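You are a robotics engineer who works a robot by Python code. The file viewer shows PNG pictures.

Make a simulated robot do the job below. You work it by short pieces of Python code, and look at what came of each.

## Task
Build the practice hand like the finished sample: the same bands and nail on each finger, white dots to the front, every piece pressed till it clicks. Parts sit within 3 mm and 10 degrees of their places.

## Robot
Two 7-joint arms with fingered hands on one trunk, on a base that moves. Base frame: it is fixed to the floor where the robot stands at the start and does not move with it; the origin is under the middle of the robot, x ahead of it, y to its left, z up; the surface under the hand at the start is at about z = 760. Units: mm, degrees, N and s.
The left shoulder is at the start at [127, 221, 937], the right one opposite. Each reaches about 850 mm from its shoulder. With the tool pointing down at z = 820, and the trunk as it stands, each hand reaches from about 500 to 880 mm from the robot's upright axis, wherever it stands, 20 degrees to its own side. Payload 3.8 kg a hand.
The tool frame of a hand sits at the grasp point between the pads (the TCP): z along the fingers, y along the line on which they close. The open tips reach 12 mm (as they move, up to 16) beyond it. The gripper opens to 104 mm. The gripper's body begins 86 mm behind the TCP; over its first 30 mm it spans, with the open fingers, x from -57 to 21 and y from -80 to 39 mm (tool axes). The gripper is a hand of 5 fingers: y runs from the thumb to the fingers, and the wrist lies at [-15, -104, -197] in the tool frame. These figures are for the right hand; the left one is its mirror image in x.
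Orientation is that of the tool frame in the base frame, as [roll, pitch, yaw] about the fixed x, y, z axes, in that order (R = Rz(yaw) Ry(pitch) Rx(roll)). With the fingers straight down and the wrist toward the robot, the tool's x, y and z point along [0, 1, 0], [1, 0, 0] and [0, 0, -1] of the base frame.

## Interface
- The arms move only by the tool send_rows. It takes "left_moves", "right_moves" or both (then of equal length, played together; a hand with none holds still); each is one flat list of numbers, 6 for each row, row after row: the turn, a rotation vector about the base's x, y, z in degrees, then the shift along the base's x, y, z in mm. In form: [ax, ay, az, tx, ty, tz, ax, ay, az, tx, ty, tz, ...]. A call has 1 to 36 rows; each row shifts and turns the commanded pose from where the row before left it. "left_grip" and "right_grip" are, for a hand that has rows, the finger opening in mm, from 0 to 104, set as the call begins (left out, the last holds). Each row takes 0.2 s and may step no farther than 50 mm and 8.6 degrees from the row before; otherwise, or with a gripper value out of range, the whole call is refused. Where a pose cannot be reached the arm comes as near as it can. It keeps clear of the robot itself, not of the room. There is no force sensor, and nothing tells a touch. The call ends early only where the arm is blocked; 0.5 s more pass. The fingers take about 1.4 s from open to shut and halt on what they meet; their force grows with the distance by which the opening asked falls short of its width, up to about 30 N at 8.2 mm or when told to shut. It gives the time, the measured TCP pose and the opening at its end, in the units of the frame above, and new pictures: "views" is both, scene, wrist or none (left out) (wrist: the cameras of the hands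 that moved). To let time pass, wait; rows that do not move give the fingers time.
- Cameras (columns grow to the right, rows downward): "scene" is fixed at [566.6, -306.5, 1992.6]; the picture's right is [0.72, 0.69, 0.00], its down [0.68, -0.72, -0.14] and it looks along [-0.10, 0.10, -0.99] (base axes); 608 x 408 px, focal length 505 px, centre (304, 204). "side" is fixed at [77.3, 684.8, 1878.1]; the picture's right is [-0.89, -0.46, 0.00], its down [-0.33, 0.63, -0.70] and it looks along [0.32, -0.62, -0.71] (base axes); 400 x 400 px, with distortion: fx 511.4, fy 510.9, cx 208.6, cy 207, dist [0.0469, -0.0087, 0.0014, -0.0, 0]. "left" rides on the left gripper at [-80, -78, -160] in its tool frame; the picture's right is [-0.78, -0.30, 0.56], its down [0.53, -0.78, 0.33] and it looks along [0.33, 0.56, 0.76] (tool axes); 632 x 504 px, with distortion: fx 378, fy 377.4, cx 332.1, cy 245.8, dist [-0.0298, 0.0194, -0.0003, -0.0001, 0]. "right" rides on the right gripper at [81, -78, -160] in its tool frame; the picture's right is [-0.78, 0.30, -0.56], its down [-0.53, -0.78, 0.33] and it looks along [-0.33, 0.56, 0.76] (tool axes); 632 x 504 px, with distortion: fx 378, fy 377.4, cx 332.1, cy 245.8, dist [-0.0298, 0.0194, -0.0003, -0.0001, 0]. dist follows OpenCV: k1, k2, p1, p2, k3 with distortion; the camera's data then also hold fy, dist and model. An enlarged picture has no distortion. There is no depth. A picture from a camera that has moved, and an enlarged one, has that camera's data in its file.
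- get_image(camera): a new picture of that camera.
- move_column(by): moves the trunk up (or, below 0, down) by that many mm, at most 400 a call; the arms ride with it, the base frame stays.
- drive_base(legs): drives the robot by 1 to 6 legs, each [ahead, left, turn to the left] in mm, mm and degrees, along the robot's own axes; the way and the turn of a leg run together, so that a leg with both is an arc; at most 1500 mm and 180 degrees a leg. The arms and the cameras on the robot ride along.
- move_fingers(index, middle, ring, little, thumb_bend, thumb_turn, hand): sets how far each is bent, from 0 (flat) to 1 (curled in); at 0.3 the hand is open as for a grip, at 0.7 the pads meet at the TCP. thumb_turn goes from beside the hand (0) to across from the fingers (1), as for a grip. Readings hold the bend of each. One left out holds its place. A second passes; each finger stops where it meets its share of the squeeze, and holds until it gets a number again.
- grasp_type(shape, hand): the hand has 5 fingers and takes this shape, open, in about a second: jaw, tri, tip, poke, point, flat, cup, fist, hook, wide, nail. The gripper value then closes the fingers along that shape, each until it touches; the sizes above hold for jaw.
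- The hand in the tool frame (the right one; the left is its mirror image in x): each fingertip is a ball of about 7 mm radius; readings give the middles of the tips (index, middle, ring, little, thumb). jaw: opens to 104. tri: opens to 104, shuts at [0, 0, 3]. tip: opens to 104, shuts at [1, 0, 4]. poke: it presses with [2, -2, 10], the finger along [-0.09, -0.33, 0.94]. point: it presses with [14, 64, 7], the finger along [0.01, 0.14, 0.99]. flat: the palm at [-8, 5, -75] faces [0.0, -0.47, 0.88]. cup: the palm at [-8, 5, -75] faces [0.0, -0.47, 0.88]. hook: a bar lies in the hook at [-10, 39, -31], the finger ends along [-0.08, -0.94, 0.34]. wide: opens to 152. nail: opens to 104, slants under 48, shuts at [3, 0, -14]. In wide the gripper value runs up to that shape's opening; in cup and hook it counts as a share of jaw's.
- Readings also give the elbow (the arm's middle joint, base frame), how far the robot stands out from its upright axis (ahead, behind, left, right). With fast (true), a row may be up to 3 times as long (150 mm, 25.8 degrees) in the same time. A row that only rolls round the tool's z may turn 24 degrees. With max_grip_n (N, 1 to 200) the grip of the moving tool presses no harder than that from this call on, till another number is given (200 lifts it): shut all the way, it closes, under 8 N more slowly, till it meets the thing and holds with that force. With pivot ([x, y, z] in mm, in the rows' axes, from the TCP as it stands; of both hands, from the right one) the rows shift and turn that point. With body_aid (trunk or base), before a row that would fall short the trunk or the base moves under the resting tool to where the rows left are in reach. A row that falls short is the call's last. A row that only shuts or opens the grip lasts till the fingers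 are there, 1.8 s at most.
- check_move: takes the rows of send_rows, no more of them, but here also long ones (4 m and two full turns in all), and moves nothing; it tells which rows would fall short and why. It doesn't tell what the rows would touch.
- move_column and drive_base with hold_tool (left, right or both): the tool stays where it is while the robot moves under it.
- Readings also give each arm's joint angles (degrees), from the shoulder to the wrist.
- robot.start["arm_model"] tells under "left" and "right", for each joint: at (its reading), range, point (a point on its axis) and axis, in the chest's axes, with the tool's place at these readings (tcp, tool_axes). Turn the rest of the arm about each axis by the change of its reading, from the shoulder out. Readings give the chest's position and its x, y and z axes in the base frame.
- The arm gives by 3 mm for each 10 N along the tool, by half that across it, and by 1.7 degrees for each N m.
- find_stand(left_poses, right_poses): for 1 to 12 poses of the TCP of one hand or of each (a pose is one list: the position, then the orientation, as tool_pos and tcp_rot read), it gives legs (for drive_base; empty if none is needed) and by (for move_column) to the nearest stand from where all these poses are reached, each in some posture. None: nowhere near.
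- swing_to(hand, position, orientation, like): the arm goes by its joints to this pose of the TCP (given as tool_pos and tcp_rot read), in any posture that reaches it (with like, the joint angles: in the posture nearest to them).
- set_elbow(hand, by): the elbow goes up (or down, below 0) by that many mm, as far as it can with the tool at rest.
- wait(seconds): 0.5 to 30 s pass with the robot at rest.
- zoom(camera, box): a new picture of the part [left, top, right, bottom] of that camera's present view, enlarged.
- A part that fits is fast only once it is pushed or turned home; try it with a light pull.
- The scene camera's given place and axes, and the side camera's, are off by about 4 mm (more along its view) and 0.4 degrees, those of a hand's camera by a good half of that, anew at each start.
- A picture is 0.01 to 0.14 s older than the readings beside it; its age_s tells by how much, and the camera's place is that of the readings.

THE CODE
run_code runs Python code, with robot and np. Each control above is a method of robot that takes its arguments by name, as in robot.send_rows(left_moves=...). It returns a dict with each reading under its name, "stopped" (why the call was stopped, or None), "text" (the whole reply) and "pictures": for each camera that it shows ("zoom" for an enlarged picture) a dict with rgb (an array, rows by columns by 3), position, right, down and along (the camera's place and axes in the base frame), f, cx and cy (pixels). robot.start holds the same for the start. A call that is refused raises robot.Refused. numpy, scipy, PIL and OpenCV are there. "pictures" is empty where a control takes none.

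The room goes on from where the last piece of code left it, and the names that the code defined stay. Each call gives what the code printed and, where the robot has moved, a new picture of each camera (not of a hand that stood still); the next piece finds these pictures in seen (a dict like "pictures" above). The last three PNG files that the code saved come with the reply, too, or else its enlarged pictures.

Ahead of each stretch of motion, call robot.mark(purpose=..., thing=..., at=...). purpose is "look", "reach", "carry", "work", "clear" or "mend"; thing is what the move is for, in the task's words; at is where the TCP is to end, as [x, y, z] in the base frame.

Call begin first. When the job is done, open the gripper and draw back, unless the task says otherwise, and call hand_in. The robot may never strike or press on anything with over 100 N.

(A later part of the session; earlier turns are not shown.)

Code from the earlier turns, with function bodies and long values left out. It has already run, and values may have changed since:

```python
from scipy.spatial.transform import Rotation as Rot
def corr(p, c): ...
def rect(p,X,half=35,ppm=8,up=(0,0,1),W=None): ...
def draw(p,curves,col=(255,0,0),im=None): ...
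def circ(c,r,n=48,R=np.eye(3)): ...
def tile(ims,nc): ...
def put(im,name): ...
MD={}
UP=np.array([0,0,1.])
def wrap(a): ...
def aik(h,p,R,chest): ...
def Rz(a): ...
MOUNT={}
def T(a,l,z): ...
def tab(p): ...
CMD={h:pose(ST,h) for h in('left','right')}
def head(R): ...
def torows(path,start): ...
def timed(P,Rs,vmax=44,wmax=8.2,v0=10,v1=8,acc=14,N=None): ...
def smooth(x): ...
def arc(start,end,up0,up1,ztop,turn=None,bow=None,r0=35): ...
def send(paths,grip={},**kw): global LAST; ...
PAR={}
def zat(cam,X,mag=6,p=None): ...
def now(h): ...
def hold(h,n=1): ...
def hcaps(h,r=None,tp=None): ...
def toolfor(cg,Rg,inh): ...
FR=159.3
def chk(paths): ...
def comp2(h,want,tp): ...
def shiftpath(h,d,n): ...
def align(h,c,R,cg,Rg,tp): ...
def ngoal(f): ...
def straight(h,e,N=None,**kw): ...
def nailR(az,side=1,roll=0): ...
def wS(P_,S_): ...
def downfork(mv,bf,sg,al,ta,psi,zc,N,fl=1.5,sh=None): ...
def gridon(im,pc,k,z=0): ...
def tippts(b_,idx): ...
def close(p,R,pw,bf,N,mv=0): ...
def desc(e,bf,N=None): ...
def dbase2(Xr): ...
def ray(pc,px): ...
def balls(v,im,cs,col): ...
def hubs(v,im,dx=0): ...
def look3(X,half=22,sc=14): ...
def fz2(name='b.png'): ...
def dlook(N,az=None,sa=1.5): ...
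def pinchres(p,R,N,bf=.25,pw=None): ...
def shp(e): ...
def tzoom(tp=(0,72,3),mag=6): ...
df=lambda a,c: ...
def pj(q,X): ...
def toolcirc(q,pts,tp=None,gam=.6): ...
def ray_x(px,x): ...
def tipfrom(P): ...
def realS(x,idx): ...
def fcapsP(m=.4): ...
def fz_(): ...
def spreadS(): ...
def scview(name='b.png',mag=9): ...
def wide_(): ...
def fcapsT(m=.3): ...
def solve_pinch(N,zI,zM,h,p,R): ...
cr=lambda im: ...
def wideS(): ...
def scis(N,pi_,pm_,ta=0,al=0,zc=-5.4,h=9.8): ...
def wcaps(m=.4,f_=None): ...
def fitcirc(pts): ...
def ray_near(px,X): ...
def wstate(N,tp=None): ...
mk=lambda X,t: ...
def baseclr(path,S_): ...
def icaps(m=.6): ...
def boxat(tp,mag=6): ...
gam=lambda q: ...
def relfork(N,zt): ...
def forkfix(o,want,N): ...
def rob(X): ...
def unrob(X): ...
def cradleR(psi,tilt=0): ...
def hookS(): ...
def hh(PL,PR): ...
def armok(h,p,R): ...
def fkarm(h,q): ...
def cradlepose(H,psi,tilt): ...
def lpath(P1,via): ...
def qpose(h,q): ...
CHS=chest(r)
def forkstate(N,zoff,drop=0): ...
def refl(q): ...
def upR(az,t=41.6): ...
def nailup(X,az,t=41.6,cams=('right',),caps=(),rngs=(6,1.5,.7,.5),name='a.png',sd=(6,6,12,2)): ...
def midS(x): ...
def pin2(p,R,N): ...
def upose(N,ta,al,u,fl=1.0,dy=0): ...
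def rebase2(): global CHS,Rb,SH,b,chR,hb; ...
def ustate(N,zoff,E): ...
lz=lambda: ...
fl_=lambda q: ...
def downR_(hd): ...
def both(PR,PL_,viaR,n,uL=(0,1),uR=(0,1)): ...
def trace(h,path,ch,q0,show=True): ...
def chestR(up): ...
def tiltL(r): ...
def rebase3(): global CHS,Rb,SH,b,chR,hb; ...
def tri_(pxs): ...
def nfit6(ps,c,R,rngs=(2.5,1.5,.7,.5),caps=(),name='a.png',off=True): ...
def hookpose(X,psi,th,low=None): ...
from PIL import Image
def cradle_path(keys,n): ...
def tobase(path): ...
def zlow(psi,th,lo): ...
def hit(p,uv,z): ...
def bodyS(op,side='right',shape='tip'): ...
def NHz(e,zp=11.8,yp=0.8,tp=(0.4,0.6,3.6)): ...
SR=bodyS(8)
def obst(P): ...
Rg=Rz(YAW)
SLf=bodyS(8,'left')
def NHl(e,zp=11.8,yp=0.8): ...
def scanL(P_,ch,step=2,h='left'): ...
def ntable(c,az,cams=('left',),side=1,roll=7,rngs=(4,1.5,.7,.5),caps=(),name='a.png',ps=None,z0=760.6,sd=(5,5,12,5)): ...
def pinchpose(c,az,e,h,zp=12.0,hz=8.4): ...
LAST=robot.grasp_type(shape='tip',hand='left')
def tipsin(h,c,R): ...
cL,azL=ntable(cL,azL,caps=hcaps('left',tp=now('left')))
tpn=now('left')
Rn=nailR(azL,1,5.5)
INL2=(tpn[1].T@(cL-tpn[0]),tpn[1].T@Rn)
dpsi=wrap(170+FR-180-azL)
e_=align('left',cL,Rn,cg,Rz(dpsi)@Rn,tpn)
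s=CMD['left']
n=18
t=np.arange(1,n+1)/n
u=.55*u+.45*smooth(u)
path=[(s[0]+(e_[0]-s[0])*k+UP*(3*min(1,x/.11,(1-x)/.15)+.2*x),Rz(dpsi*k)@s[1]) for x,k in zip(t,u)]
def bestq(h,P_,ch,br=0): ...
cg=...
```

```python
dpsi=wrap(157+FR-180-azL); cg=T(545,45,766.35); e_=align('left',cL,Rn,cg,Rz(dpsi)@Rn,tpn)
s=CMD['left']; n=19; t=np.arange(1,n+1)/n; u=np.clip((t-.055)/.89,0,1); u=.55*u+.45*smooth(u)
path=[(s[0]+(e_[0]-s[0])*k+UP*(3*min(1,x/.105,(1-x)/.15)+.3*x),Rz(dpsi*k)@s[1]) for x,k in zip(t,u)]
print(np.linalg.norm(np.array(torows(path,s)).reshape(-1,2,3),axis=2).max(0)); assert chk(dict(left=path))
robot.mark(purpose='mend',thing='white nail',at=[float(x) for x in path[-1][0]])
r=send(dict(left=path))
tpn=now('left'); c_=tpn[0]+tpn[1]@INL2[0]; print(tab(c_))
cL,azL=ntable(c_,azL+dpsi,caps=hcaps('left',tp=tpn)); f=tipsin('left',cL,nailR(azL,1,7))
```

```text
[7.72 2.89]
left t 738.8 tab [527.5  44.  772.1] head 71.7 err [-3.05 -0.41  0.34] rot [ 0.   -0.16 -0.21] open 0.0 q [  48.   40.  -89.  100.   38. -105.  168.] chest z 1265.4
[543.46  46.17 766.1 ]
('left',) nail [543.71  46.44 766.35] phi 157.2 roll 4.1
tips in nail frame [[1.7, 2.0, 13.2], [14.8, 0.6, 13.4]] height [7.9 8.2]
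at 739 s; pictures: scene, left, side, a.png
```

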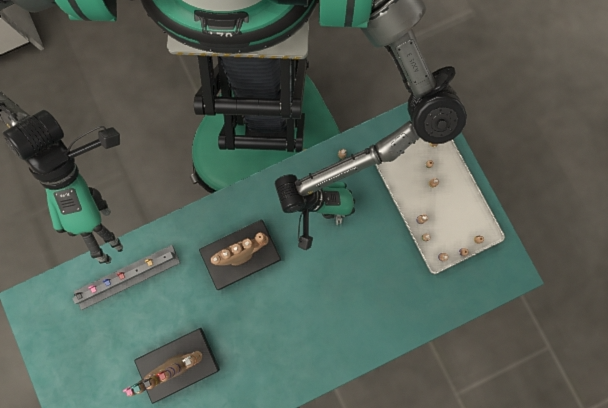

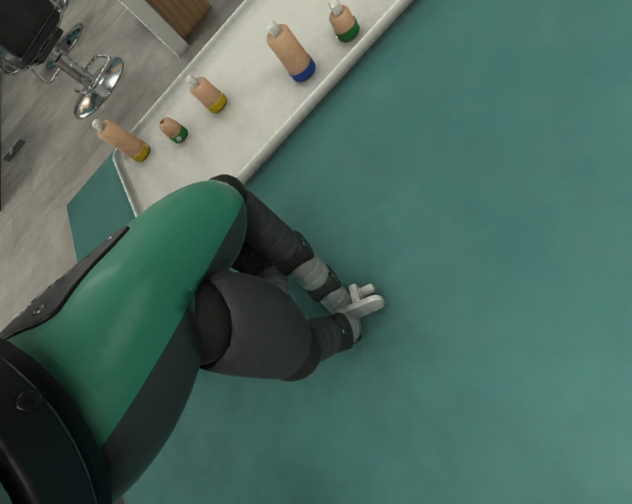

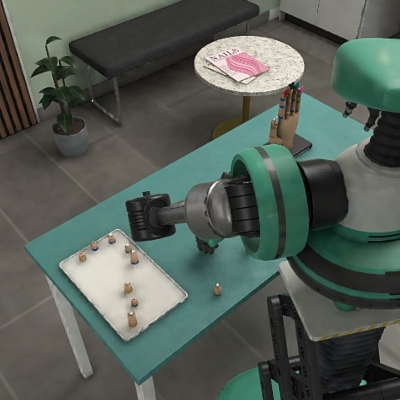

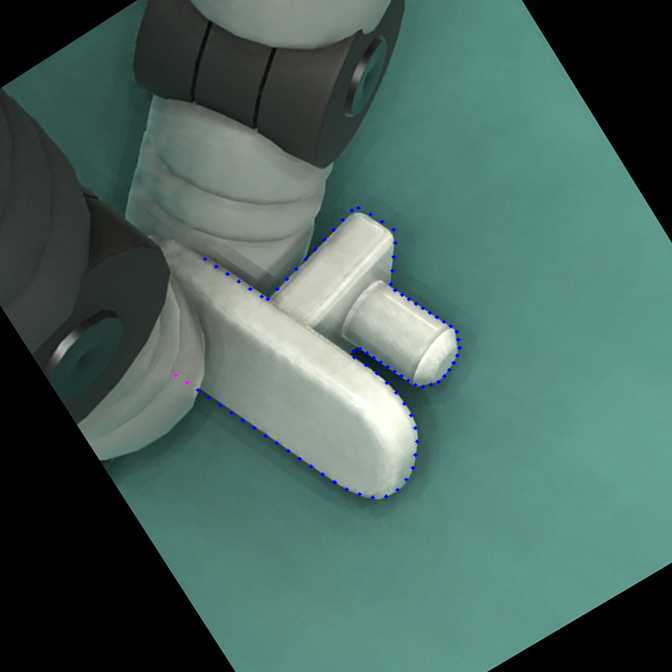

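```python
EE=32
PR2=pinchpose(cL,azL,EE,'right'); hovR=(PR2[0]+UP*22-PR2[1][:,2]*6,PR2[1])
pathR=timed(*arc(CMD['right'],hovR,0,70,960),vmax=40,wmax=7,v0=10,v1=6,acc=10); print(len(pathR),chk(dict(right=pathR)))
S18=bodyS(40)
for P_,o in zip(pathR,trace('right',pathR,CHS,LAST['right_joint angles'])): print(tab(P_[0]).round(),obst(wS(P_,S18)),o[0],tab(o[1]).round())
PIN=toolfor(ngoal('o')+UP*14,Rg,NHz(EE))
carryR=timed(*arc(PR2,PIN,60,12,975),vmax=30,wmax=6,v0=5,v1=6,acc=7)
for P_,o in zip(carryR,trace('right',carryR,CHS,o[0])): print(tab(P_[0]).round(),obst(wS(P_,SR)),o[0],tab(o[1]).round())
```

```text
right hand would fall short: row 14, 15, 16, 17, 18, 19, 20, 21 (row 14: the arm would meet the other arm; short by 36.0 mm and 7.0 degrees; another posture of the arm reaches the last pose; with body_aid the robot looks for a place from which the rows are in reach)
right fingertips at the last pose, as now bent (base frame): [[541.0, -96.0, 783.0], [560.0, -91.0, 804.0], [468.0, -122.0, 850.0], [470.0, -124.0, 862.0], [498.0, -153.0, 794.0]]
21 False
[ 382. -356. 1076.] {'table': 313, 'stick': 364, 'rim': 99, 'plate': 299, 'gP': 527} [40.0, 67.0, -32.0, 135.0, 57.0, -80.0, 39.0] [ -12. -471. 1175.]
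[ 389. -334. 1077.] {'table': 313, 'stick': 346, 'rim': 99, 'plate': 293, 'gP': 509} [44.0, 64.0, -38.0, 137.0, 54.0, -82.0, 41.0] [   6. -471. 1171.]
[ 400. -304. 1078.] {'table': 313, 'stick': 320, 'rim': 99, 'plate': 288, 'gP': 484} [44.0, 56.0, -39.0, 138.0, 48.0, -87.0, 40.0] [  36. -461. 1144.]
[ 413. -268. 1079.] {'table': 312, 'stick': 292, 'rim': 99, 'plate': 286, 'gP': 455} [49.0, 50.0, -46.0, 139.0, 42.0, -89.0, 40.0] [  68. -455. 1137.]
[ 425. -233. 1078.] {'table': 310, 'stick': 266, 'rim': 99, 'plate': 285, 'gP': 428} [52.0, 44.0, -53.0, 140.0, 35.0, -91.0, 39.0] [ 100. -445. 1130.]
[ 436. -200. 1076.] {'table': 307, 'stick': 244, 'rim': 99, 'plate': 282, 'gP': 403} [53.0, 38.0, -58.0, 139.0, 29.0, -92.0, 36.0] [ 127. -429. 1121.]
[ 447. -170. 1072.] {'table': 303, 'stick': 225, 'rim': 99, 'plate': 276, 'gP': 380} [54.0, 32.0, -63.0, 138.0, 23.0, -93.0, 33.0] [ 149. -412. 1110.]
[ 457. -141. 1067.] {'table': 297, 'stick': 206, 'rim': 99, 'plate': 270, 'gP': 357} [53.0, 27.0, -66.0, 136.0, 17.0, -92.0, 28.0] [ 166. -392. 1098.]
[ 467. -112. 1061.] {'table': 290, 'stick': 189, 'rim': 99, 'plate': 262, 'gP': 336} [51.0, 22.0, -69.0, 133.0, 11.0, -91.0, 23.0] [ 178. -371. 1085.]
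[ 476.  -85. 1052.] {'table': 281, 'stick': 173, 'rim': 99, 'plate': 252, 'gP': 314} [49.0, 18.0, -72.0, 130.0, 6.0, -89.0, 17.0] [ 184. -349. 1071.]
[ 486.  -57. 1040.] {'table': 270, 'stick': 157, 'rim': 99, 'plate': 243, 'gP': 291} [50.0, 15.0, -77.0, 127.0, 3.0, -85.0, 15.0] [ 197. -339. 1074.]
[ 495.  -31. 1024.] {'table': 254, 'stick': 141, 'rim': 99, 'plate': 232, 'gP': 267} [51.0, 12.0, -82.0, 123.0, -0.0, -81.0, 13.0] [ 205. -328. 1074.]
[ 504.   -6. 1004.] {'table': 234, 'stick': 124, 'rim': 99, 'plate': 220, 'gP': 238} [51.0, 10.0, -86.0, 118.0, -3.0, -76.0, 11.0] [ 211. -316. 1071.]
[512.  17. 976.] {'table': 207, 'stick': 106, 'rim': 99, 'plate': 204, 'gP': 201} [50.0, 8.0, -90.0, 113.0, -7.0, -70.0, 8.0] [ 213. -304. 1067.]
[518.  34. 942.] {'table': 174, 'stick': 85, 'rim': 99, 'plate': 184, 'gP': 162} [49.0, 6.0, -94.0, 107.0, -11.0, -64.0, 7.0] [ 212. -296. 1061.]
[521.  43. 905.] {'table': 138, 'stick': 67, 'rim': 99, 'plate': 163, 'gP': 127} [48.0, 5.0, -98.0, 101.0, -16.0, -57.0, 8.0] [ 210. -290. 1056.]
[522.  46. 871.] {'table': 105, 'stick': 54, 'rim': 99, 'plate': 144, 'gP': 99} [48.0, 5.0, -102.0, 96.0, -20.0, -53.0, 11.0] [ 209. -285. 1053.]
[522.  46. 843.] {'table': 76, 'stick': 50, 'gP': 76, 'plate': 128} [45.0, 4.0, -102.0, 91.0, -25.0, -49.0, 13.0] [ 199. -278. 1041.]
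[522.  46. 821.] {'table': 55, 'stick': 50, 'gP': 61, 'plate': 120} [42.0, 3.0, -102.0, 87.0, -28.0, -46.0, 15.0] [ 192. -270. 1033.]
[522.  46. 806.] {'table': 39, 'stick': 47, 'gP': 52, 'plate': 116} [40.0, 3.0, -102.0, 83.0, -31.0, -45.0, 16.0] [ 187. -264. 1028.]
[522.  46. 796.] {'table': 30, 'stick': 46, 'gP': 47, 'plate': 114} [39.0, 2.0, -102.0, 81.0, -33.0, -44.0, 17.0] [ 185. -260. 1025.]
[527.  44. 780.] {'table': 14, 'stick': 42, 'gP': 46, 'plate': 125} [38.0, 1.0, -101.0, 77.0, -36.0, -41.0, 20.0] [ 182. -252. 1021.]
[527.  44. 795.] {'table': 29, 'stick': 42, 'gP': 51, 'plate': 126} [40.0, 2.0, -101.0, 81.0, -33.0, -43.0, 18.0] [ 187. -259. 1026.]
[527.  44. 818.] {'table': 51, 'stick': 46, 'gP': 62, 'plate': 131} [42.0, 3.0, -102.0, 85.0, -28.0, -45.0, 15.0] [ 192. -268. 1033.]
[527.  44. 845.] {'table': 78, 'stick': 59, 'gP': 85, 'plate': 140} [42.0, 5.0, -98.0, 91.0, -23.0, -48.0, 10.0] [ 191. -275. 1034.]
[526.  41. 866.] {'table': 99, 'stick': 65, 'rim': 99, 'plate': 149, 'gP': 103} [42.0, 6.0, -94.0, 95.0, -18.0, -50.0, 9.0] [ 188. -280. 1034.]
[526.  36. 883.] {'table': 116, 'stick': 69, 'rim': 99, 'plate': 154, 'gP': 122} [41.0, 7.0, -90.0, 98.0, -13.0, -52.0, 8.0] [ 184. -283. 1032.]
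[525.  31. 897.] {'table': 130, 'stick': 71, 'rim': 99, 'plate': 159, 'gP': 142} [44.0, 8.0, -90.0, 101.0, -8.0, -55.0, 12.0] [ 192. -293. 1042.]
[524.  24. 910.] {'table': 142, 'stick': 73, 'rim': 99, 'plate': 163, 'gP': 162} [46.0, 9.0, -89.0, 104.0, -4.0, -57.0, 16.0] [ 198. -303. 1052.]
[523.  17. 921.] {'table': 153, 'stick': 75, 'rim': 99, 'plate': 166, 'gP': 179} [49.0, 10.0, -88.0, 106.0, 1.0, -58.0, 21.0] [ 203. -314. 1062.]
[523.   8. 931.] {'table': 163, 'stick': 78, 'rim': 99, 'plate': 169, 'gP': 189} [51.0, 12.0, -87.0, 108.0, 6.0, -59.0, 25.0] [ 206. -325. 1072.]
[521.  -1. 940.] {'table': 172, 'stick': 82, 'rim': 99, 'plate': 171, 'gP': 199} [54.0, 14.0, -87.0, 109.0, 10.0, -59.0, 29.0] [ 208. -336. 1082.]
[520. -10. 948.] {'table': 180, 'stick': 86, 'rim': 99, 'plate': 174, 'gP': 208} [56.0, 16.0, -86.0, 110.0, 15.0, -59.0, 34.0] [ 208. -348. 1092.]
[519. -20. 955.] {'table': 188, 'stick': 89, 'rim': 99, 'plate': 176, 'gP': 218} [58.0, 18.0, -85.0, 112.0, 19.0, -58.0, 38.0] [ 206. -359. 1102.]
[518. -31. 961.] {'table': 194, 'stick': 92, 'oT': 94, 'plate': 177, 'gP': 227} [59.0, 20.0, -84.0, 112.0, 24.0, -57.0, 41.0] [ 203. -371. 1111.]
[517. -43. 967.] {'table': 200, 'stick': 96, 'oT': 88, 'plate': 179, 'gP': 237} [61.0, 23.0, -84.0, 113.0, 28.0, -56.0, 45.0] [ 198. -383. 1119.]
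[515. -55. 972.] {'table': 205, 'stick': 100, 'oT': 80, 'plate': 180, 'gP': 246} [62.0, 25.0, -83.0, 114.0, 33.0, -54.0, 48.0] [ 192. -394. 1127.]
[514. -67. 975.] {'table': 209, 'stick': 105, 'oT': 73, 'plate': 182, 'gP': 256} [63.0, 28.0, -82.0, 114.0, 37.0, -52.0, 50.0] [ 183. -405. 1134.]
[512. -81. 978.] {'table': 212, 'stick': 110, 'oT': 66, 'plate': 183, 'gP': 267} [64.0, 31.0, -82.0, 114.0, 42.0, -50.0, 52.0] [ 174. -415. 1141.]
[510. -96. 980.] {'table': 214, 'stick': 116, 'oT': 59, 'plate': 184, 'gP': 278} [65.0, 34.0, -82.0, 113.0, 47.0, -48.0, 54.0] [ 163. -425. 1147.]
[ 509. -112.  980.] {'table': 215, 'stick': 122, 'oT': 52, 'plate': 184, 'gP': 289} [65.0, 37.0, -81.0, 113.0, 52.0, -45.0, 54.0] [ 151. -434. 1151.]
[ 507. -127.  978.] {'table': 213, 'stick': 127, 'oT': 46, 'plate': 182, 'gP': 298} [65.0, 40.0, -81.0, 112.0, 57.0, -43.0, 54.0] [ 141. -441. 1154.]
[ 506. -140.  971.] {'table': 207, 'stick': 130, 'oT': 38, 'plate': 176, 'gP': 304} [64.0, 41.0, -81.0, 111.0, 61.0, -41.0, 53.0] [ 132. -444. 1154.]
[ 505. -143.  960.] {'table': 194, 'stick': 124, 'oT': 27, 'plate': 164, 'gP': 301} [63.0, 42.0, -81.0, 110.0, 61.0, -40.0, 52.0] [ 128. -444. 1150.]
[ 505. -143.  951.] {'table': 186, 'stick': 119, 'oT': 18, 'plate': 156, 'gP': 297} [62.0, 41.0, -82.0, 109.0, 61.0, -39.0, 52.0] [ 129. -442. 1146.]
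at 739 s; pictures: scene, side
```

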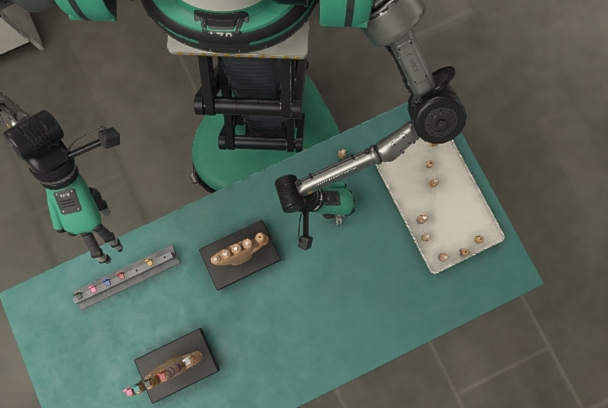

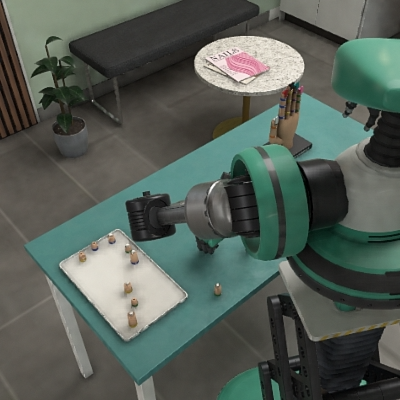

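```python
from scipy.spatial import cKDTree
RW=np.concatenate([wS(P_,SR) for P_ in pathR[8:]+carryR]); KD=cKDTree(RW[:,:3])
def uvl(P_,X,h='left'):
    C=P_[0]+P_[1]@MOUNT[h][0]; v=(X-C)@(P_[1]@MOUNT[h][1]); return (332+378*v[0]/max(v[2],1e-3),246+378*v[1]/max(v[2],1e-3)),np.linalg.norm(v),C
def freeuv(uv): u,v=uv; return (410<u<585 and 50<v<455) or (90<u<585 and 50<v<125)
rng_=np.random.default_rng(1); Xt=ngoal('o')+UP*3; Xn=cL; cand=[]
SL20=bodyS(20,'left')
for k in range(60000):
    p=T(rng_.uniform(540,700),rng_.uniform(-120,200),rng_.uniform(820,1020)); hd=rng_.uniform(-130,0); w=rng_.normal(0,25,2)
    R=Rot.from_rotvec(np.radians([w[0],w[1],0])).as_matrix()@downR_(hd+FR-180)
    u1,d1,C=uvl((p,R),Xt); u2,d2,_=uvl((p,R),Xn)
    if not(freeuv(u1) and freeuv(u2)): continue
    v=tab(C-Xt); el=np.degrees(np.arcsin(v[2]/d1)); azv=np.degrees(np.arctan2(v[0],v[1]))
    if el>28 or abs(azv)>35 or d1>340: continue
    W_=wS((p,R),SL20); dd,ii=KD.query(W_[:,:3]); cl=(dd-W_[:,3]-RW[ii,3]).min()
    if cl<45 or min(obst(W_).values())<25: continue
    bq=bestq('left',(p,R),CHS)
    if bq is None or bq[0]<20: continue
    cand.append((d1+.5*d2+2*np.linalg.norm(w)*.3,(p,R),d1,d2,el,azv,cl,bq,u1,u2,hd,w))
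cand.sort(key=lambda x:x[0]); print(len(cand))
for c_ in cand[:8]: print(tab(c_[1][0]).round(),np.round(c_[2:7]),c_[7],np.round(c_[8]),np.round(c_[9]),round(c_[10]),c_[11].round())
```

```text
40
[583. -21. 841.] [251. 258.  19.  29.  57.] (32, [67.0, 36.0, -93.0, 52.0, 132.0, -82.0, -88.0], [506.0, 217.0, 1153.0]) [211.  57.] [491. 373.] -128 [16. 18.]
[589. -39. 865.] [249. 269.  24.  24.  47.] (40, [57.0, 44.0, -73.0, 66.0, 122.0, -74.0, -75.0], [490.0, 268.0, 1137.0]) [296.  85.] [537. 431.] -115 [ 7. 20.]
[583. -31. 830.] [265. 230.  10.  27.  64.] (28, [54.0, 33.0, -72.0, 39.0, 133.0, -87.0, -87.0], [483.0, 216.0, 1107.0]) [304.  57.] [509. 449.] -114 [ 6. 35.]
[613. -25. 840.] [281. 250.  13.  30.  74.] (30, [60.0, 35.0, -78.0, 44.0, 130.0, -85.0, -98.0], [496.0, 220.0, 1130.0]) [267.  60.] [556. 347.] -125 [ 3. 22.]
[629. -27. 878.] [272. 288.  25.  27.  49.] (41, [65.0, 46.0, -80.0, 68.0, 117.0, -73.0, -86.0], [502.0, 268.0, 1166.0]) [262.  62.] [569. 295.] -127 [3. 5.]
[575.  -2. 857.] [267. 276.  22.  29.  46.] (28, [65.0, 38.0, -88.0, 52.0, 132.0, -87.0, -78.0], [503.0, 232.0, 1148.0]) [242.  65.] [432. 401.] -119 [21. 26.]
[594. -19. 852.] [297. 222.   6.  16.  46.] (37, [31.0, 43.0, -40.0, 64.0, 124.0, -78.0, -95.0], [437.0, 299.0, 1076.0]) [311. 110.] [570. 432.] -114 [-16.  27.]
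[604. -16. 845.] [309. 223.   4.  21.  55.] (31, [44.0, 42.0, -57.0, 53.0, 132.0, -83.0, -107.0], [466.0, 273.0, 1099.0]) [288. 112.] [577. 373.] -122 [-15.  27.]
at 739 s; pictures: none, as the robot has not moved
```

```python
cand=[]
for k in range(60000):
    p=T(rng_.uniform(540,700),rng_.uniform(-150,200),rng_.uniform(820,1020)); hd=rng_.uniform(-110,0); w=rng_.normal(0,22,2)
    R=Rot.from_rotvec(np.radians([w[0],w[1],0])).as_matrix()@downR_(hd+FR-180)
    u1,d1,C=uvl((p,R),Xt)
    if not freeuv(u1): continue
    v=tab(C-Xt); el=np.degrees(np.arcsin(v[2]/d1)); azv=np.degrees(np.arctan2(v[0],v[1]))
    if el>25 or abs(azv)>35 or d1>360: continue
    W_=wS((p,R),SL20); dd,ii=KD.query(W_[:,:3]); cl=(dd-W_[:,3]-RW[ii,3]).min()
    if cl<40 or min(obst(W_).values())<25: continue
    bq=bestq('left',(p,R),CHS)
    if bq is None or bq[0]<20: continue
    ang=np.degrees(Rot.from_matrix(R@downR_(-20+FR-180).T).magnitude())
    cand.append((d1+1.5*ang,(p,R),d1,ang,el,azv,cl,bq,u1,hd,w))
cand.sort(key=lambda x:x[0]); print(len(cand))
for c_ in cand[:8]: print(tab(c_[1][0]).round(),np.round(c_[2:7]),c_[7],np.round(c_[8]),round(c_[9]),c_[10].round())
```

```text
230
[593. -64. 853.] [225.  68.  24.  31.  49.] (48, [37.0, 41.0, -47.0, 64.0, 116.0, -67.0, -38.0], [451.0, 277.0, 1081.0]) [510. 129.] -73 [-1. 45.]
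[658. -72. 868.] [239.  72.  21.  29.  56.] (51, [39.0, 40.0, -42.0, 63.0, 112.0, -62.0, -64.0], [457.0, 272.0, 1086.0]) [549.  54.] -88 [-12.  23.]
[576. -97. 826.] [212.  96.   8.  31.  44.] (29, [51.0, 23.0, -61.0, 31.0, 129.0, -85.0, -86.0], [470.0, 172.0, 1089.0]) [372.  74.] -109 [-1. 39.]
[568. -43. 850.] [250.  71.  16.  24.  44.] (48, [16.0, 38.0, -25.0, 71.0, 116.0, -65.0, -24.0], [389.0, 308.0, 1039.0]) [521. 178.] -52 [-17.  62.]
[ 644. -106.  907.] [246.  75.  24.  32.  70.] (44, [34.0, 31.0, -28.0, 57.0, 119.0, -69.0, -57.0], [439.0, 244.0, 1057.0]) [578. 256.] -79 [-23.  44.]
[ 620. -110.  850.] [220.  93.  11.  30.  46.] (38, [46.0, 28.0, -48.0, 44.0, 122.0, -76.0, -90.0], [466.0, 208.0, 1083.0]) [428.  72.] -108 [-14.  29.]
[ 635. -142.  926.] [220.  93.  17.  30.  46.] (38, [38.0, 24.0, -26.0, 51.0, 122.0, -76.0, -86.0], [443.0, 207.0, 1056.0]) [562. 222.] -101 [-32.  38.]
[ 625. -136.  920.] [220.  93.  22.  29.  44.] (41, [39.0, 30.0, -34.0, 59.0, 120.0, -73.0, -83.0], [452.0, 228.0, 1068.0]) [513. 196.] -106 [-25.  31.]
at 739 s; pictures: none, as the robot has not moved
```

```python
WATCH=cand[1][1]
LAST=robot.grasp_type(shape='tip',hand='right'); print(LAST['right_fingertips'])
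s=CMD['left']; tn=wrap(head(WATCH[1])-head(s[1])); tn=tn-360 if tn>0 else tn; print(tn)
pL=hold('left',2)+timed(*arc(s,WATCH,30,0,880,turn=tn,r0=25),vmax=36,wmax=8.2,v0=6,v1=8,acc=10)
pR=hold('right',11)+pathR
n=max(len(pL),len(pR)); pL+= [pL[-1]]*(n-len(pL)); pR+=[pR[-1]]*(n-len(pR)); print(n)
gap=[]
for a_,b_ in zip(pL,pR):
    A1=wS(a_,SL20); B1=wS(b_,S18); gap.append((np.linalg.norm(A1[:,None,:3]-B1[None,:,:3],axis=-1)-A1[:,3:]-B1[:,3]).min())
print(np.round(gap)); print([min(obst(wS(a_,SL20)).items(),key=lambda x:x[1]) for a_ in pL[3:27]])
print(chk(dict(left=pL,right=pR)))
```

```text
[[0.9, 58.0, 1.6], [-9.6, -3.9, -43.8], [-24.5, -9.0, -56.8], [-35.6, -9.4, -62.8], [-0.6, -59.4, 2.7]]
-156.4156639876348
32
[307. 307. 304. 300. 294. 291. 292. 296. 303. 303. 300. 288. 272. 251. 220. 191. 166. 145. 126. 106.  88.  74.  64.  59.  57.  62.  76.  99. 120. 137. 148.
 155.]
[('table', 39), ('table', 53), ('table', 66), ('stick', 74), ('stick', 76), ('stick', 79), ('stick', 82), ('stick', 85), ('stick', 89), ('stick', 93), ('stick', 99), ('rim', 99), ('rim', 99), ('rim', 99), ('rim', 99), ('rim', 99), ('rim', 99), ('rim', 99), ('rim', 99), ('rim', 99), ('rim', 99), ('rim', 99), ('table', 97), ('table', 97)]
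True
at 740 s; pictures: scene, right, side
```

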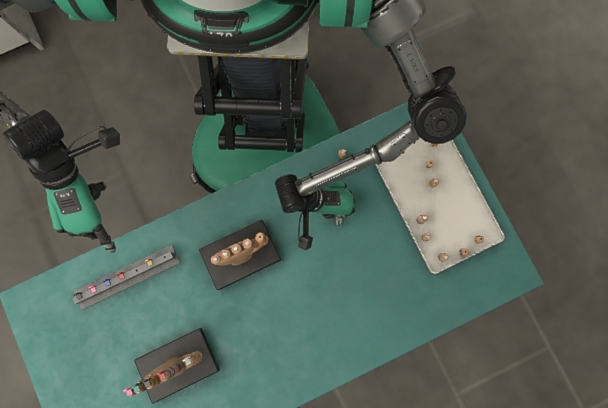

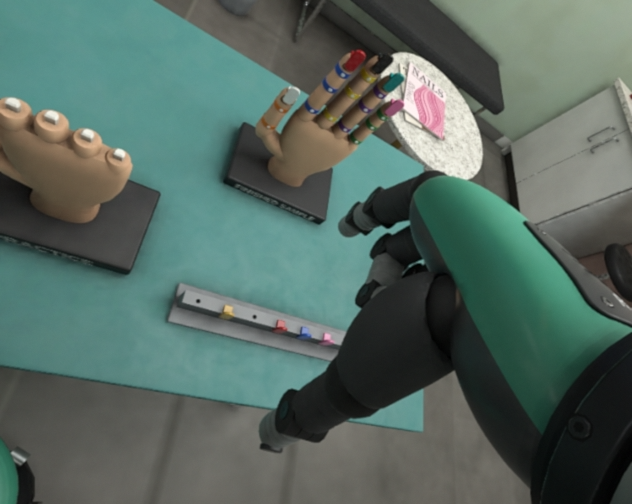

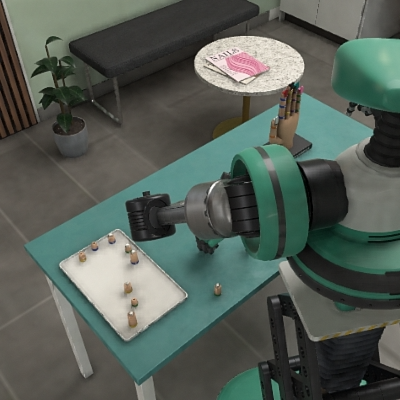

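```python
robot.mark(purpose='clear',thing='white nail',at=[float(x) for x in WATCH[0]])
r=send(dict(left=hold('left')),dict(left=16))
pL=timed(*arc(s,WATCH,30,0,880,turn=tn,r0=25),vmax=36,wmax=8.2,v0=6,v1=8,acc=10); pR=hold('right',10)+pathR
n=max(len(pL),len(pR)); pL+= [pL[-1]]*(n-len(pL)); pR+=[pR[-1]]*(n-len(pR)); assert chk(dict(left=pL,right=pR))
robot.mark(purpose='mend',thing='white nail',at=[float(x) for x in PR2[0]])
r=send(dict(left=pL,right=pR),dict(right=18),max_grip_n=5)
ims=[]
for cam in('scene','right'):
    c2,a2=ntable(cL,azL,(cam,),caps=hcaps('right',tp=now('right'))); ims.append(np.array(Image.open('a.png')))
    if cam=='scene': cS,azS=c2,a2
    else: cR,azR=c2,a2
put(tile(ims,2),'a.png')
```

```text
left t 742.4 tab [527.5  44.  771.8] head 71.5 err [-3.05 -0.41  0.04] rot [ 0.07  0.03 -0.41] open 24.4 q [  48.   40.  -89.  100.   38. -105.  168.] chest z 1265.3
left t 749.5 tab [655.75 -70.78 868.3 ] head -84.3 err [-1.77  0.91 -0.07] rot [-0.16  0.06  0.21] open 17.3 q [ 57.  48. -77.  64. 141. -51. -73.] chest z 1263.8
right t 749.5 tab [521.11  44.79 794.9 ] head 67.2 err [-0.8  -1.21 -1.53] rot [-0.13 -0.16 -0.01] open 18.3 q [  48.    0. -112.   81.  -29.  -48.   28.] chest z 1263.8
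('scene',) nail [543.89  47.16 766.35] phi 157.4 roll 8.6
('right',) nail [544.33  45.39 766.35] phi 156.9 roll 6.1
at 750 s; pictures: scene, right, left, side, a.png
```

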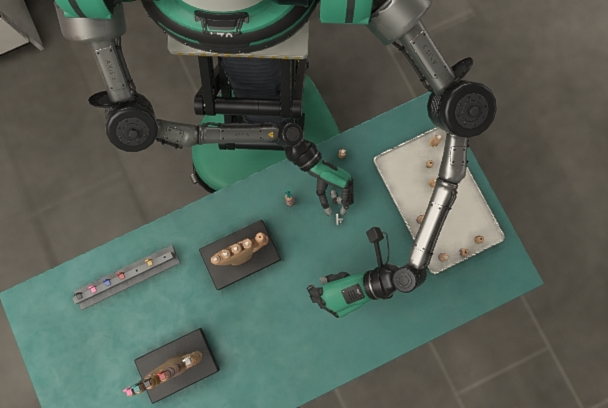

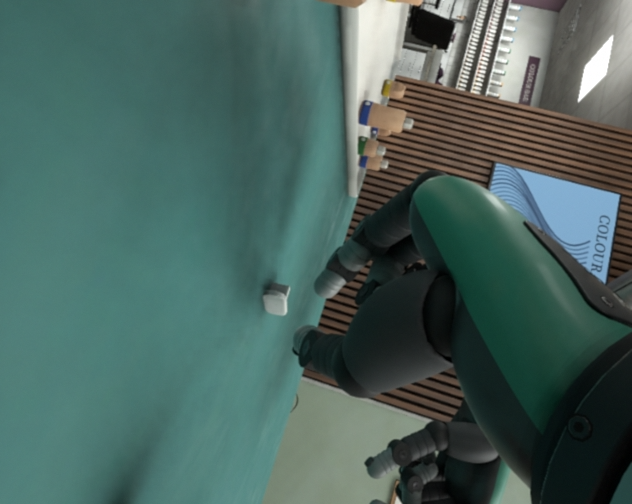

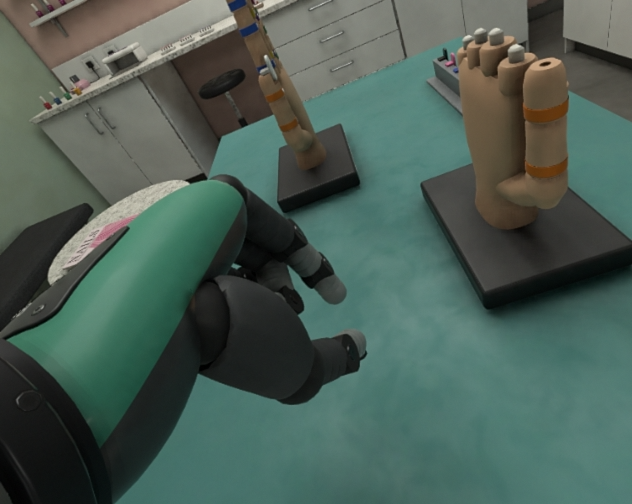

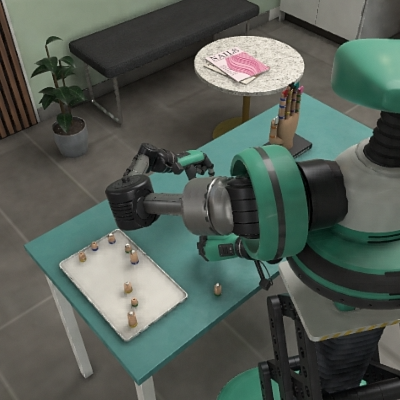

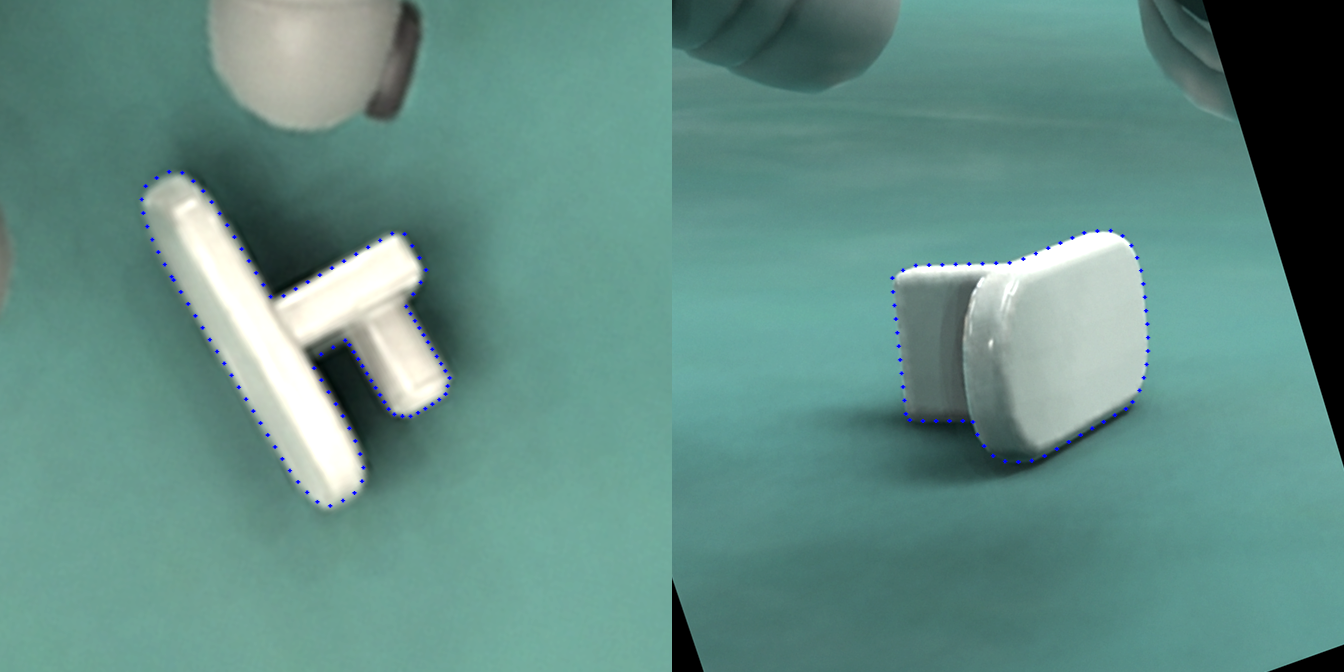

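```python
PR2=pinchpose(cR*.7+cS*.3,azR,EE,'right',zp=12.2,hz=8.2); tpn=now('right')
e_=comp2('right',PR2,tpn); s=CMD['right']; print(tab(e_[0]-s[0]))
path=straight('right',e_,vmax=6,v0=3,v1=1.6,acc=1.6); print(len(path))
r=send(dict(right=path))
def tipview(h,c,R,name='b.png',cams=('scene',)):
    p,Rt=now(h); f=np.array(LAST[h+'_fingertips'])[[0,4]]@Rt.T+p; ims=[]
    for cam in cams:
        q=zat(cam,c+R@[8,0,10],mag=10 if cam in('scene','side') else 6); q=corr(q,PAR[cam]); v=rect(q,c+R@[6,0,8],26,14,W=26,up=(0,0,1)); bs=[]
        for t_ in f:
            d=t_-q['position']; d/=np.linalg.norm(d); u=np.cross(d,[1,0,0]); u/=np.linalg.norm(u); bs.append(circ(t_,7,R=np.c_[u,np.cross(d,u),d]))
        ims.append(np.clip(draw(v,bs,(255,255,0))*1.3,0,255).astype(np.uint8))
    put(tile(ims,len(ims)),name)
cp_=hcaps('right',tp=now('right'))
cS,azS=ntable(cS,azS,('scene',),caps=cp_); tipsin('right',cS,nailR(azS,1,7))
cR,azR=ntable(cR,azR,('right',),caps=cp_); tipsin('right',cR,nailR(azR,1,7))
tipview('right',cS,nailR(azS,1,7),cams=('scene','right'))
```

```text
[  6.42   0.77 -25.22]
7
right t 751.8 tab [528.79  46.52 770.  ] head 66.8 err [ 0.46 -0.26 -1.21] rot [-0.2  -0.01 -0.02] open 18.3 q [  43.   -2. -109.   74.  -34.  -44.   29.] chest z 1263.9
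('scene',) nail [543.94  47.07 766.35] phi 156.8 roll 8.3
tips in nail frame [[-8.9, 2.8, 13.0], [24.3, 0.7, 11.9]] height [7.5 9.4]
('right',) nail [537.02  47.27 766.35] phi 156.2 roll 4.2
tips in nail frame [[-11.4, 3.1, 6.6], [21.8, 1.0, 5.2]] height [7.5 9.4]
at 752 s; pictures: scene, right, side, a.png, b.png
```

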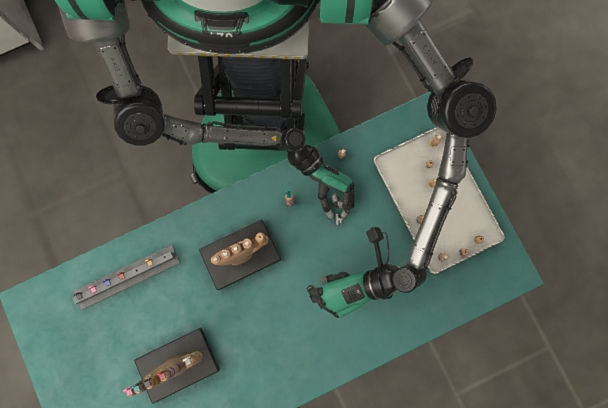

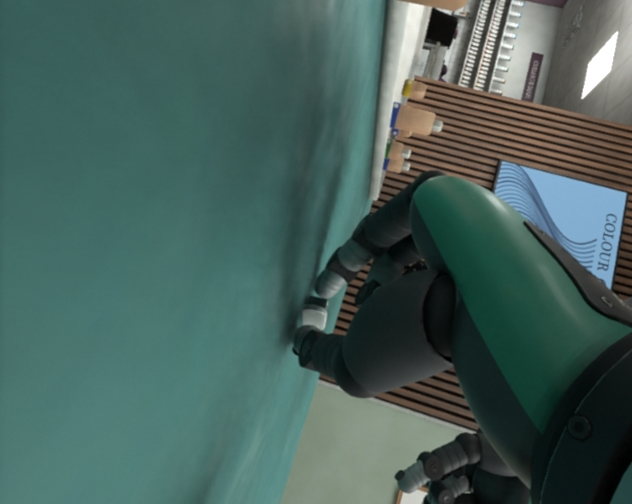

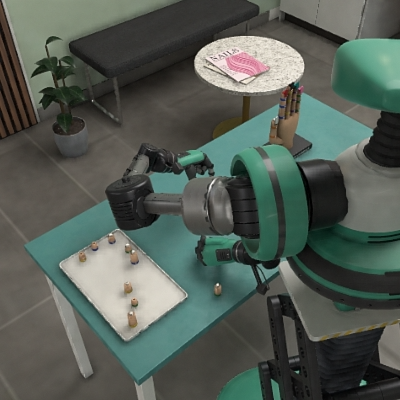

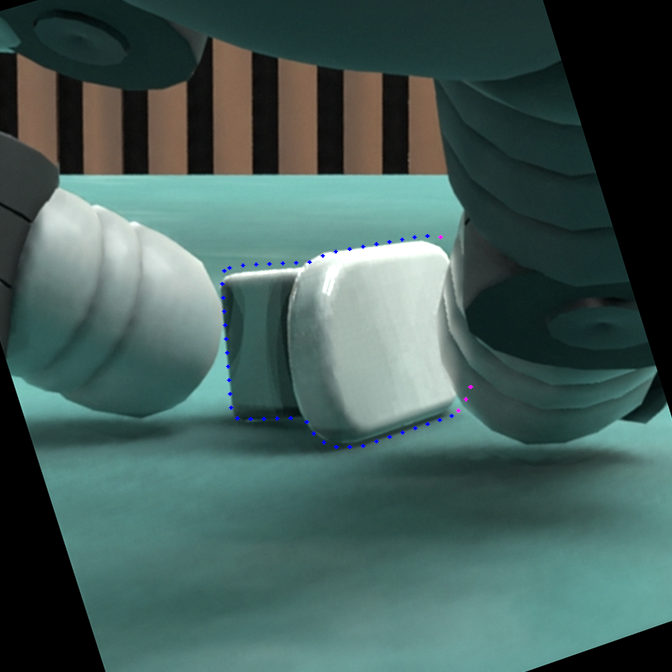

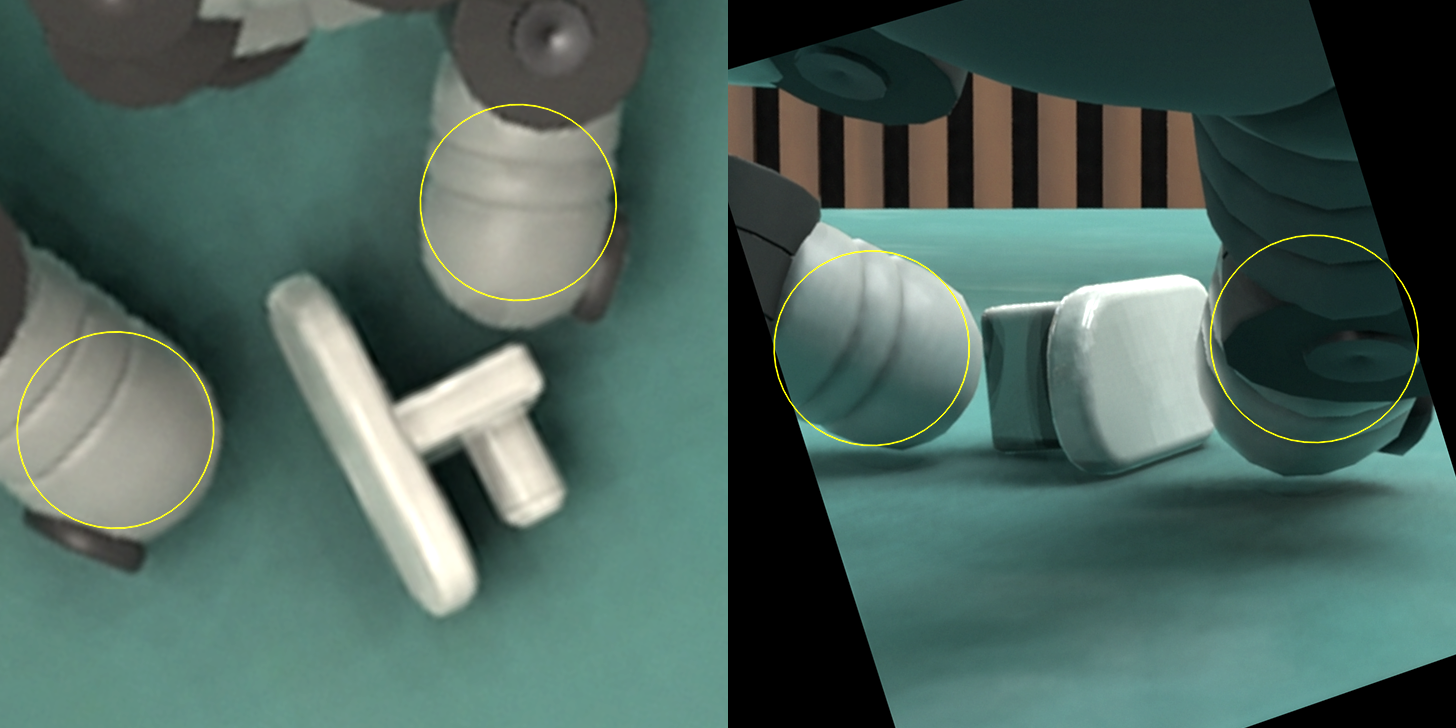

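```python
r=send(dict(right=hold('right',6)),dict(right=0),max_grip_n=5); print(LAST['right_fingertips'])
tpn=now('right'); cp_=hcaps('right',tp=tpn)
qs=[zat('scene',cS,mag=10),zat('right',cS,mag=6)]; ps=[corr(q,PAR[q['cam']]) for q in qs]
c3,R3=nfit6(ps,cS,nailR(azS,1,5),caps=cp_); print(tab(c3),tab(R3.T[0]),tab(R3.T[2])); tipsin('right',c3,R3)
tipview('right',c3,R3,cams=('scene','right'))
```

```text
right t 754.0 tab [528.79  46.52 770.  ] head 66.8 err [ 0.46 -0.26 -1.21] rot [-0.2  -0.01 -0.02] open 0.3 q [  43.   -2. -109.   74.  -34.  -44.   29.] chest z 1263.9
[[1.2, 5.7, 4.3], [-9.0, -2.3, -55.7], [-25.0, -6.3, -64.0], [-37.5, -6.9, -69.0], [0.5, -8.0, 3.0]]
offsets [-0.  -0.  -0.2]
[544.3   45.11 764.78] [-0.47 -0.87  0.17] [-0.88  0.48  0.04]
tips in nail frame [[1.2, 2.2, 12.8], [15.0, 1.2, 12.2]] height [7.  8.3]
at 754 s; pictures: scene, right, side, a.png, b.png
```

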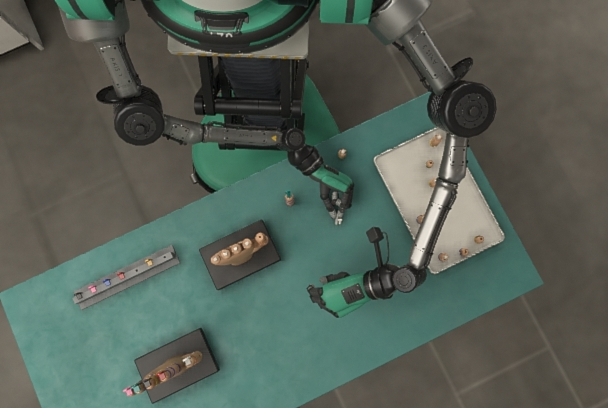

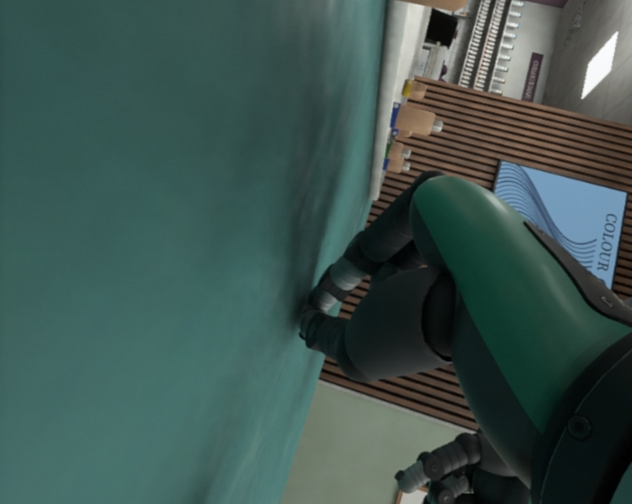

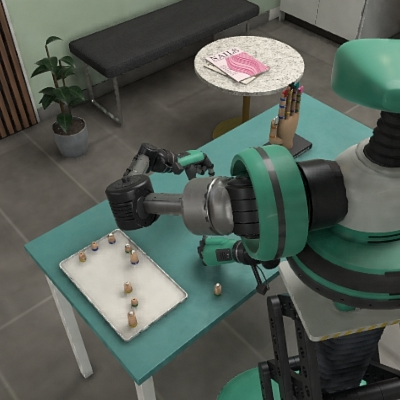

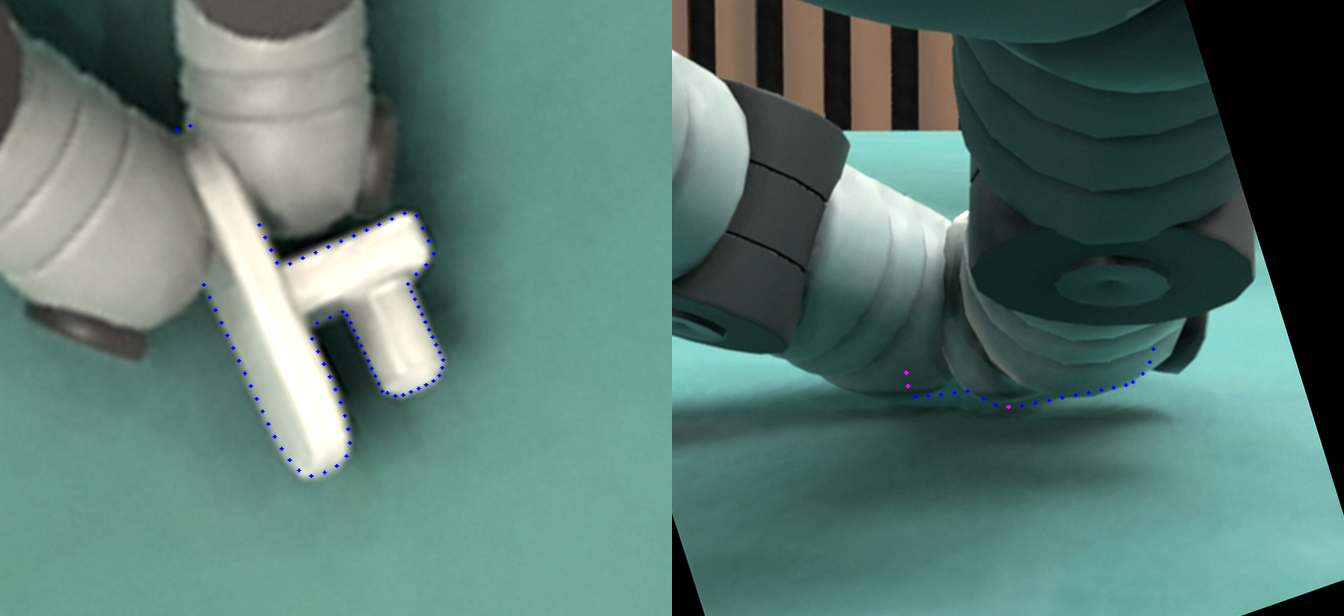

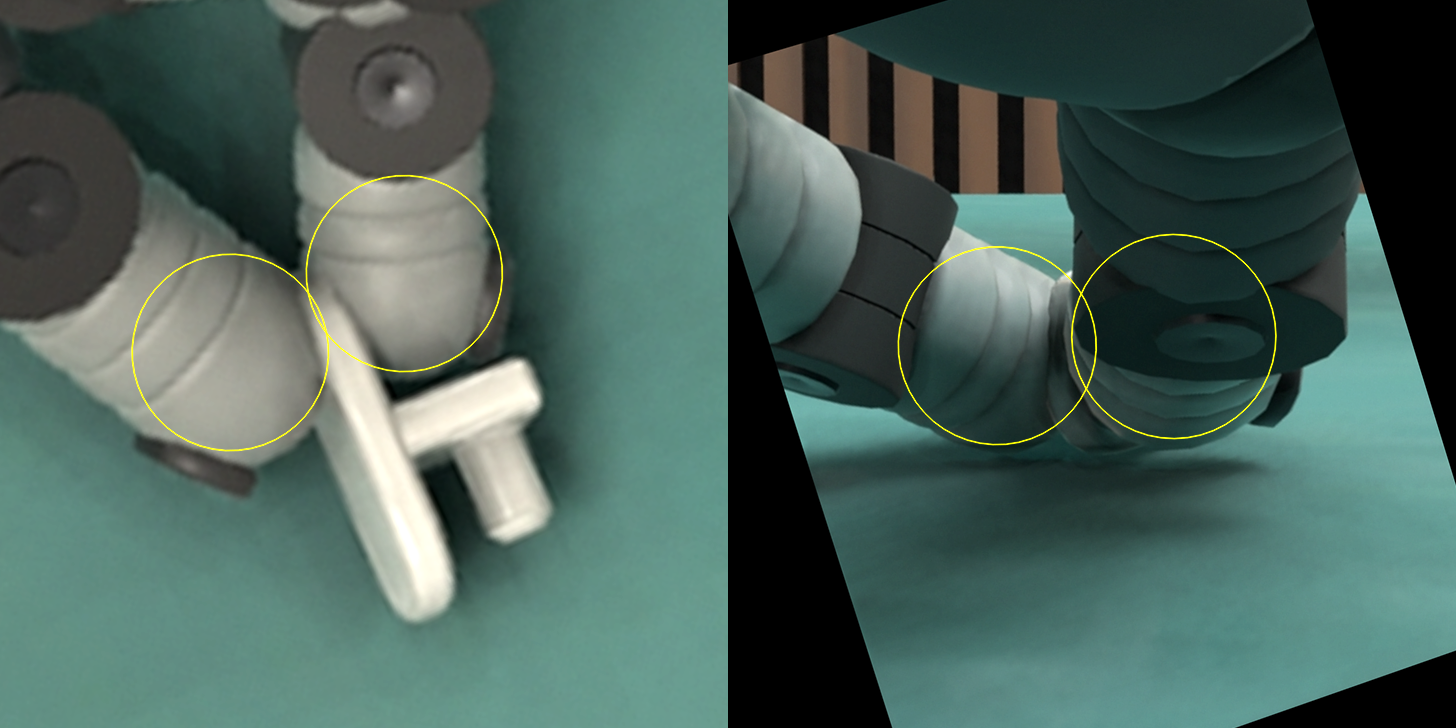

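```python
robot.mark(purpose='carry',thing='white nail',at=[float(x) for x in toolfor(ngoal('o'),Rg,NHz(EE))[0]])
s=CMD['right']; r=send(dict(right=[(s[0]+UP*z_,s[1]) for z_ in(2,6,12,20)])); print(LAST['right_fingertips'])
tp2=now('right'); c_=c3+tp2[0]-tpn[0]+UP*1.5; cp_=hcaps('right',tp=tp2)
qs=[zat('scene',c_,mag=10),zat('side',c_,mag=10)]; ps=[corr(q,PAR[q['cam']]) for q in qs]
c4,R4=nfit6(ps[:1],c_,R3,caps=cp_); print(tab(c4),tab(R4.T[0]),tab(R4.T[2])); tipsin('right',c4,R4)
put(tile([q['rgb'] for q in qs],2),'b.png')
```

```text
right t 755.2 tab [526.91  46.13 790.6 ] head 66.9 err [-1.42 -0.65 -0.61] rot [-0.19 -0.13  0.07] open 0.3 q [  45.   -0. -108.   79.  -31.  -46.   25.] chest z 1263.9
[[1.2, 5.7, 4.3], [-10.2, -1.9, -57.9], [-24.7, -5.2, -63.8], [-37.9, -5.4, -69.7], [0.5, -8.0, 3.0]]
offsets []
[544.42  44.31 788.61] [-0.47 -0.87  0.16] [-0.88  0.48  0.01]
tips in nail frame [[0.7, -0.4, 14.0], [14.4, -1.3, 13.4]] height [27.8 29.1]
at 755 s; pictures: scene, right, side, a.png, b.png
```

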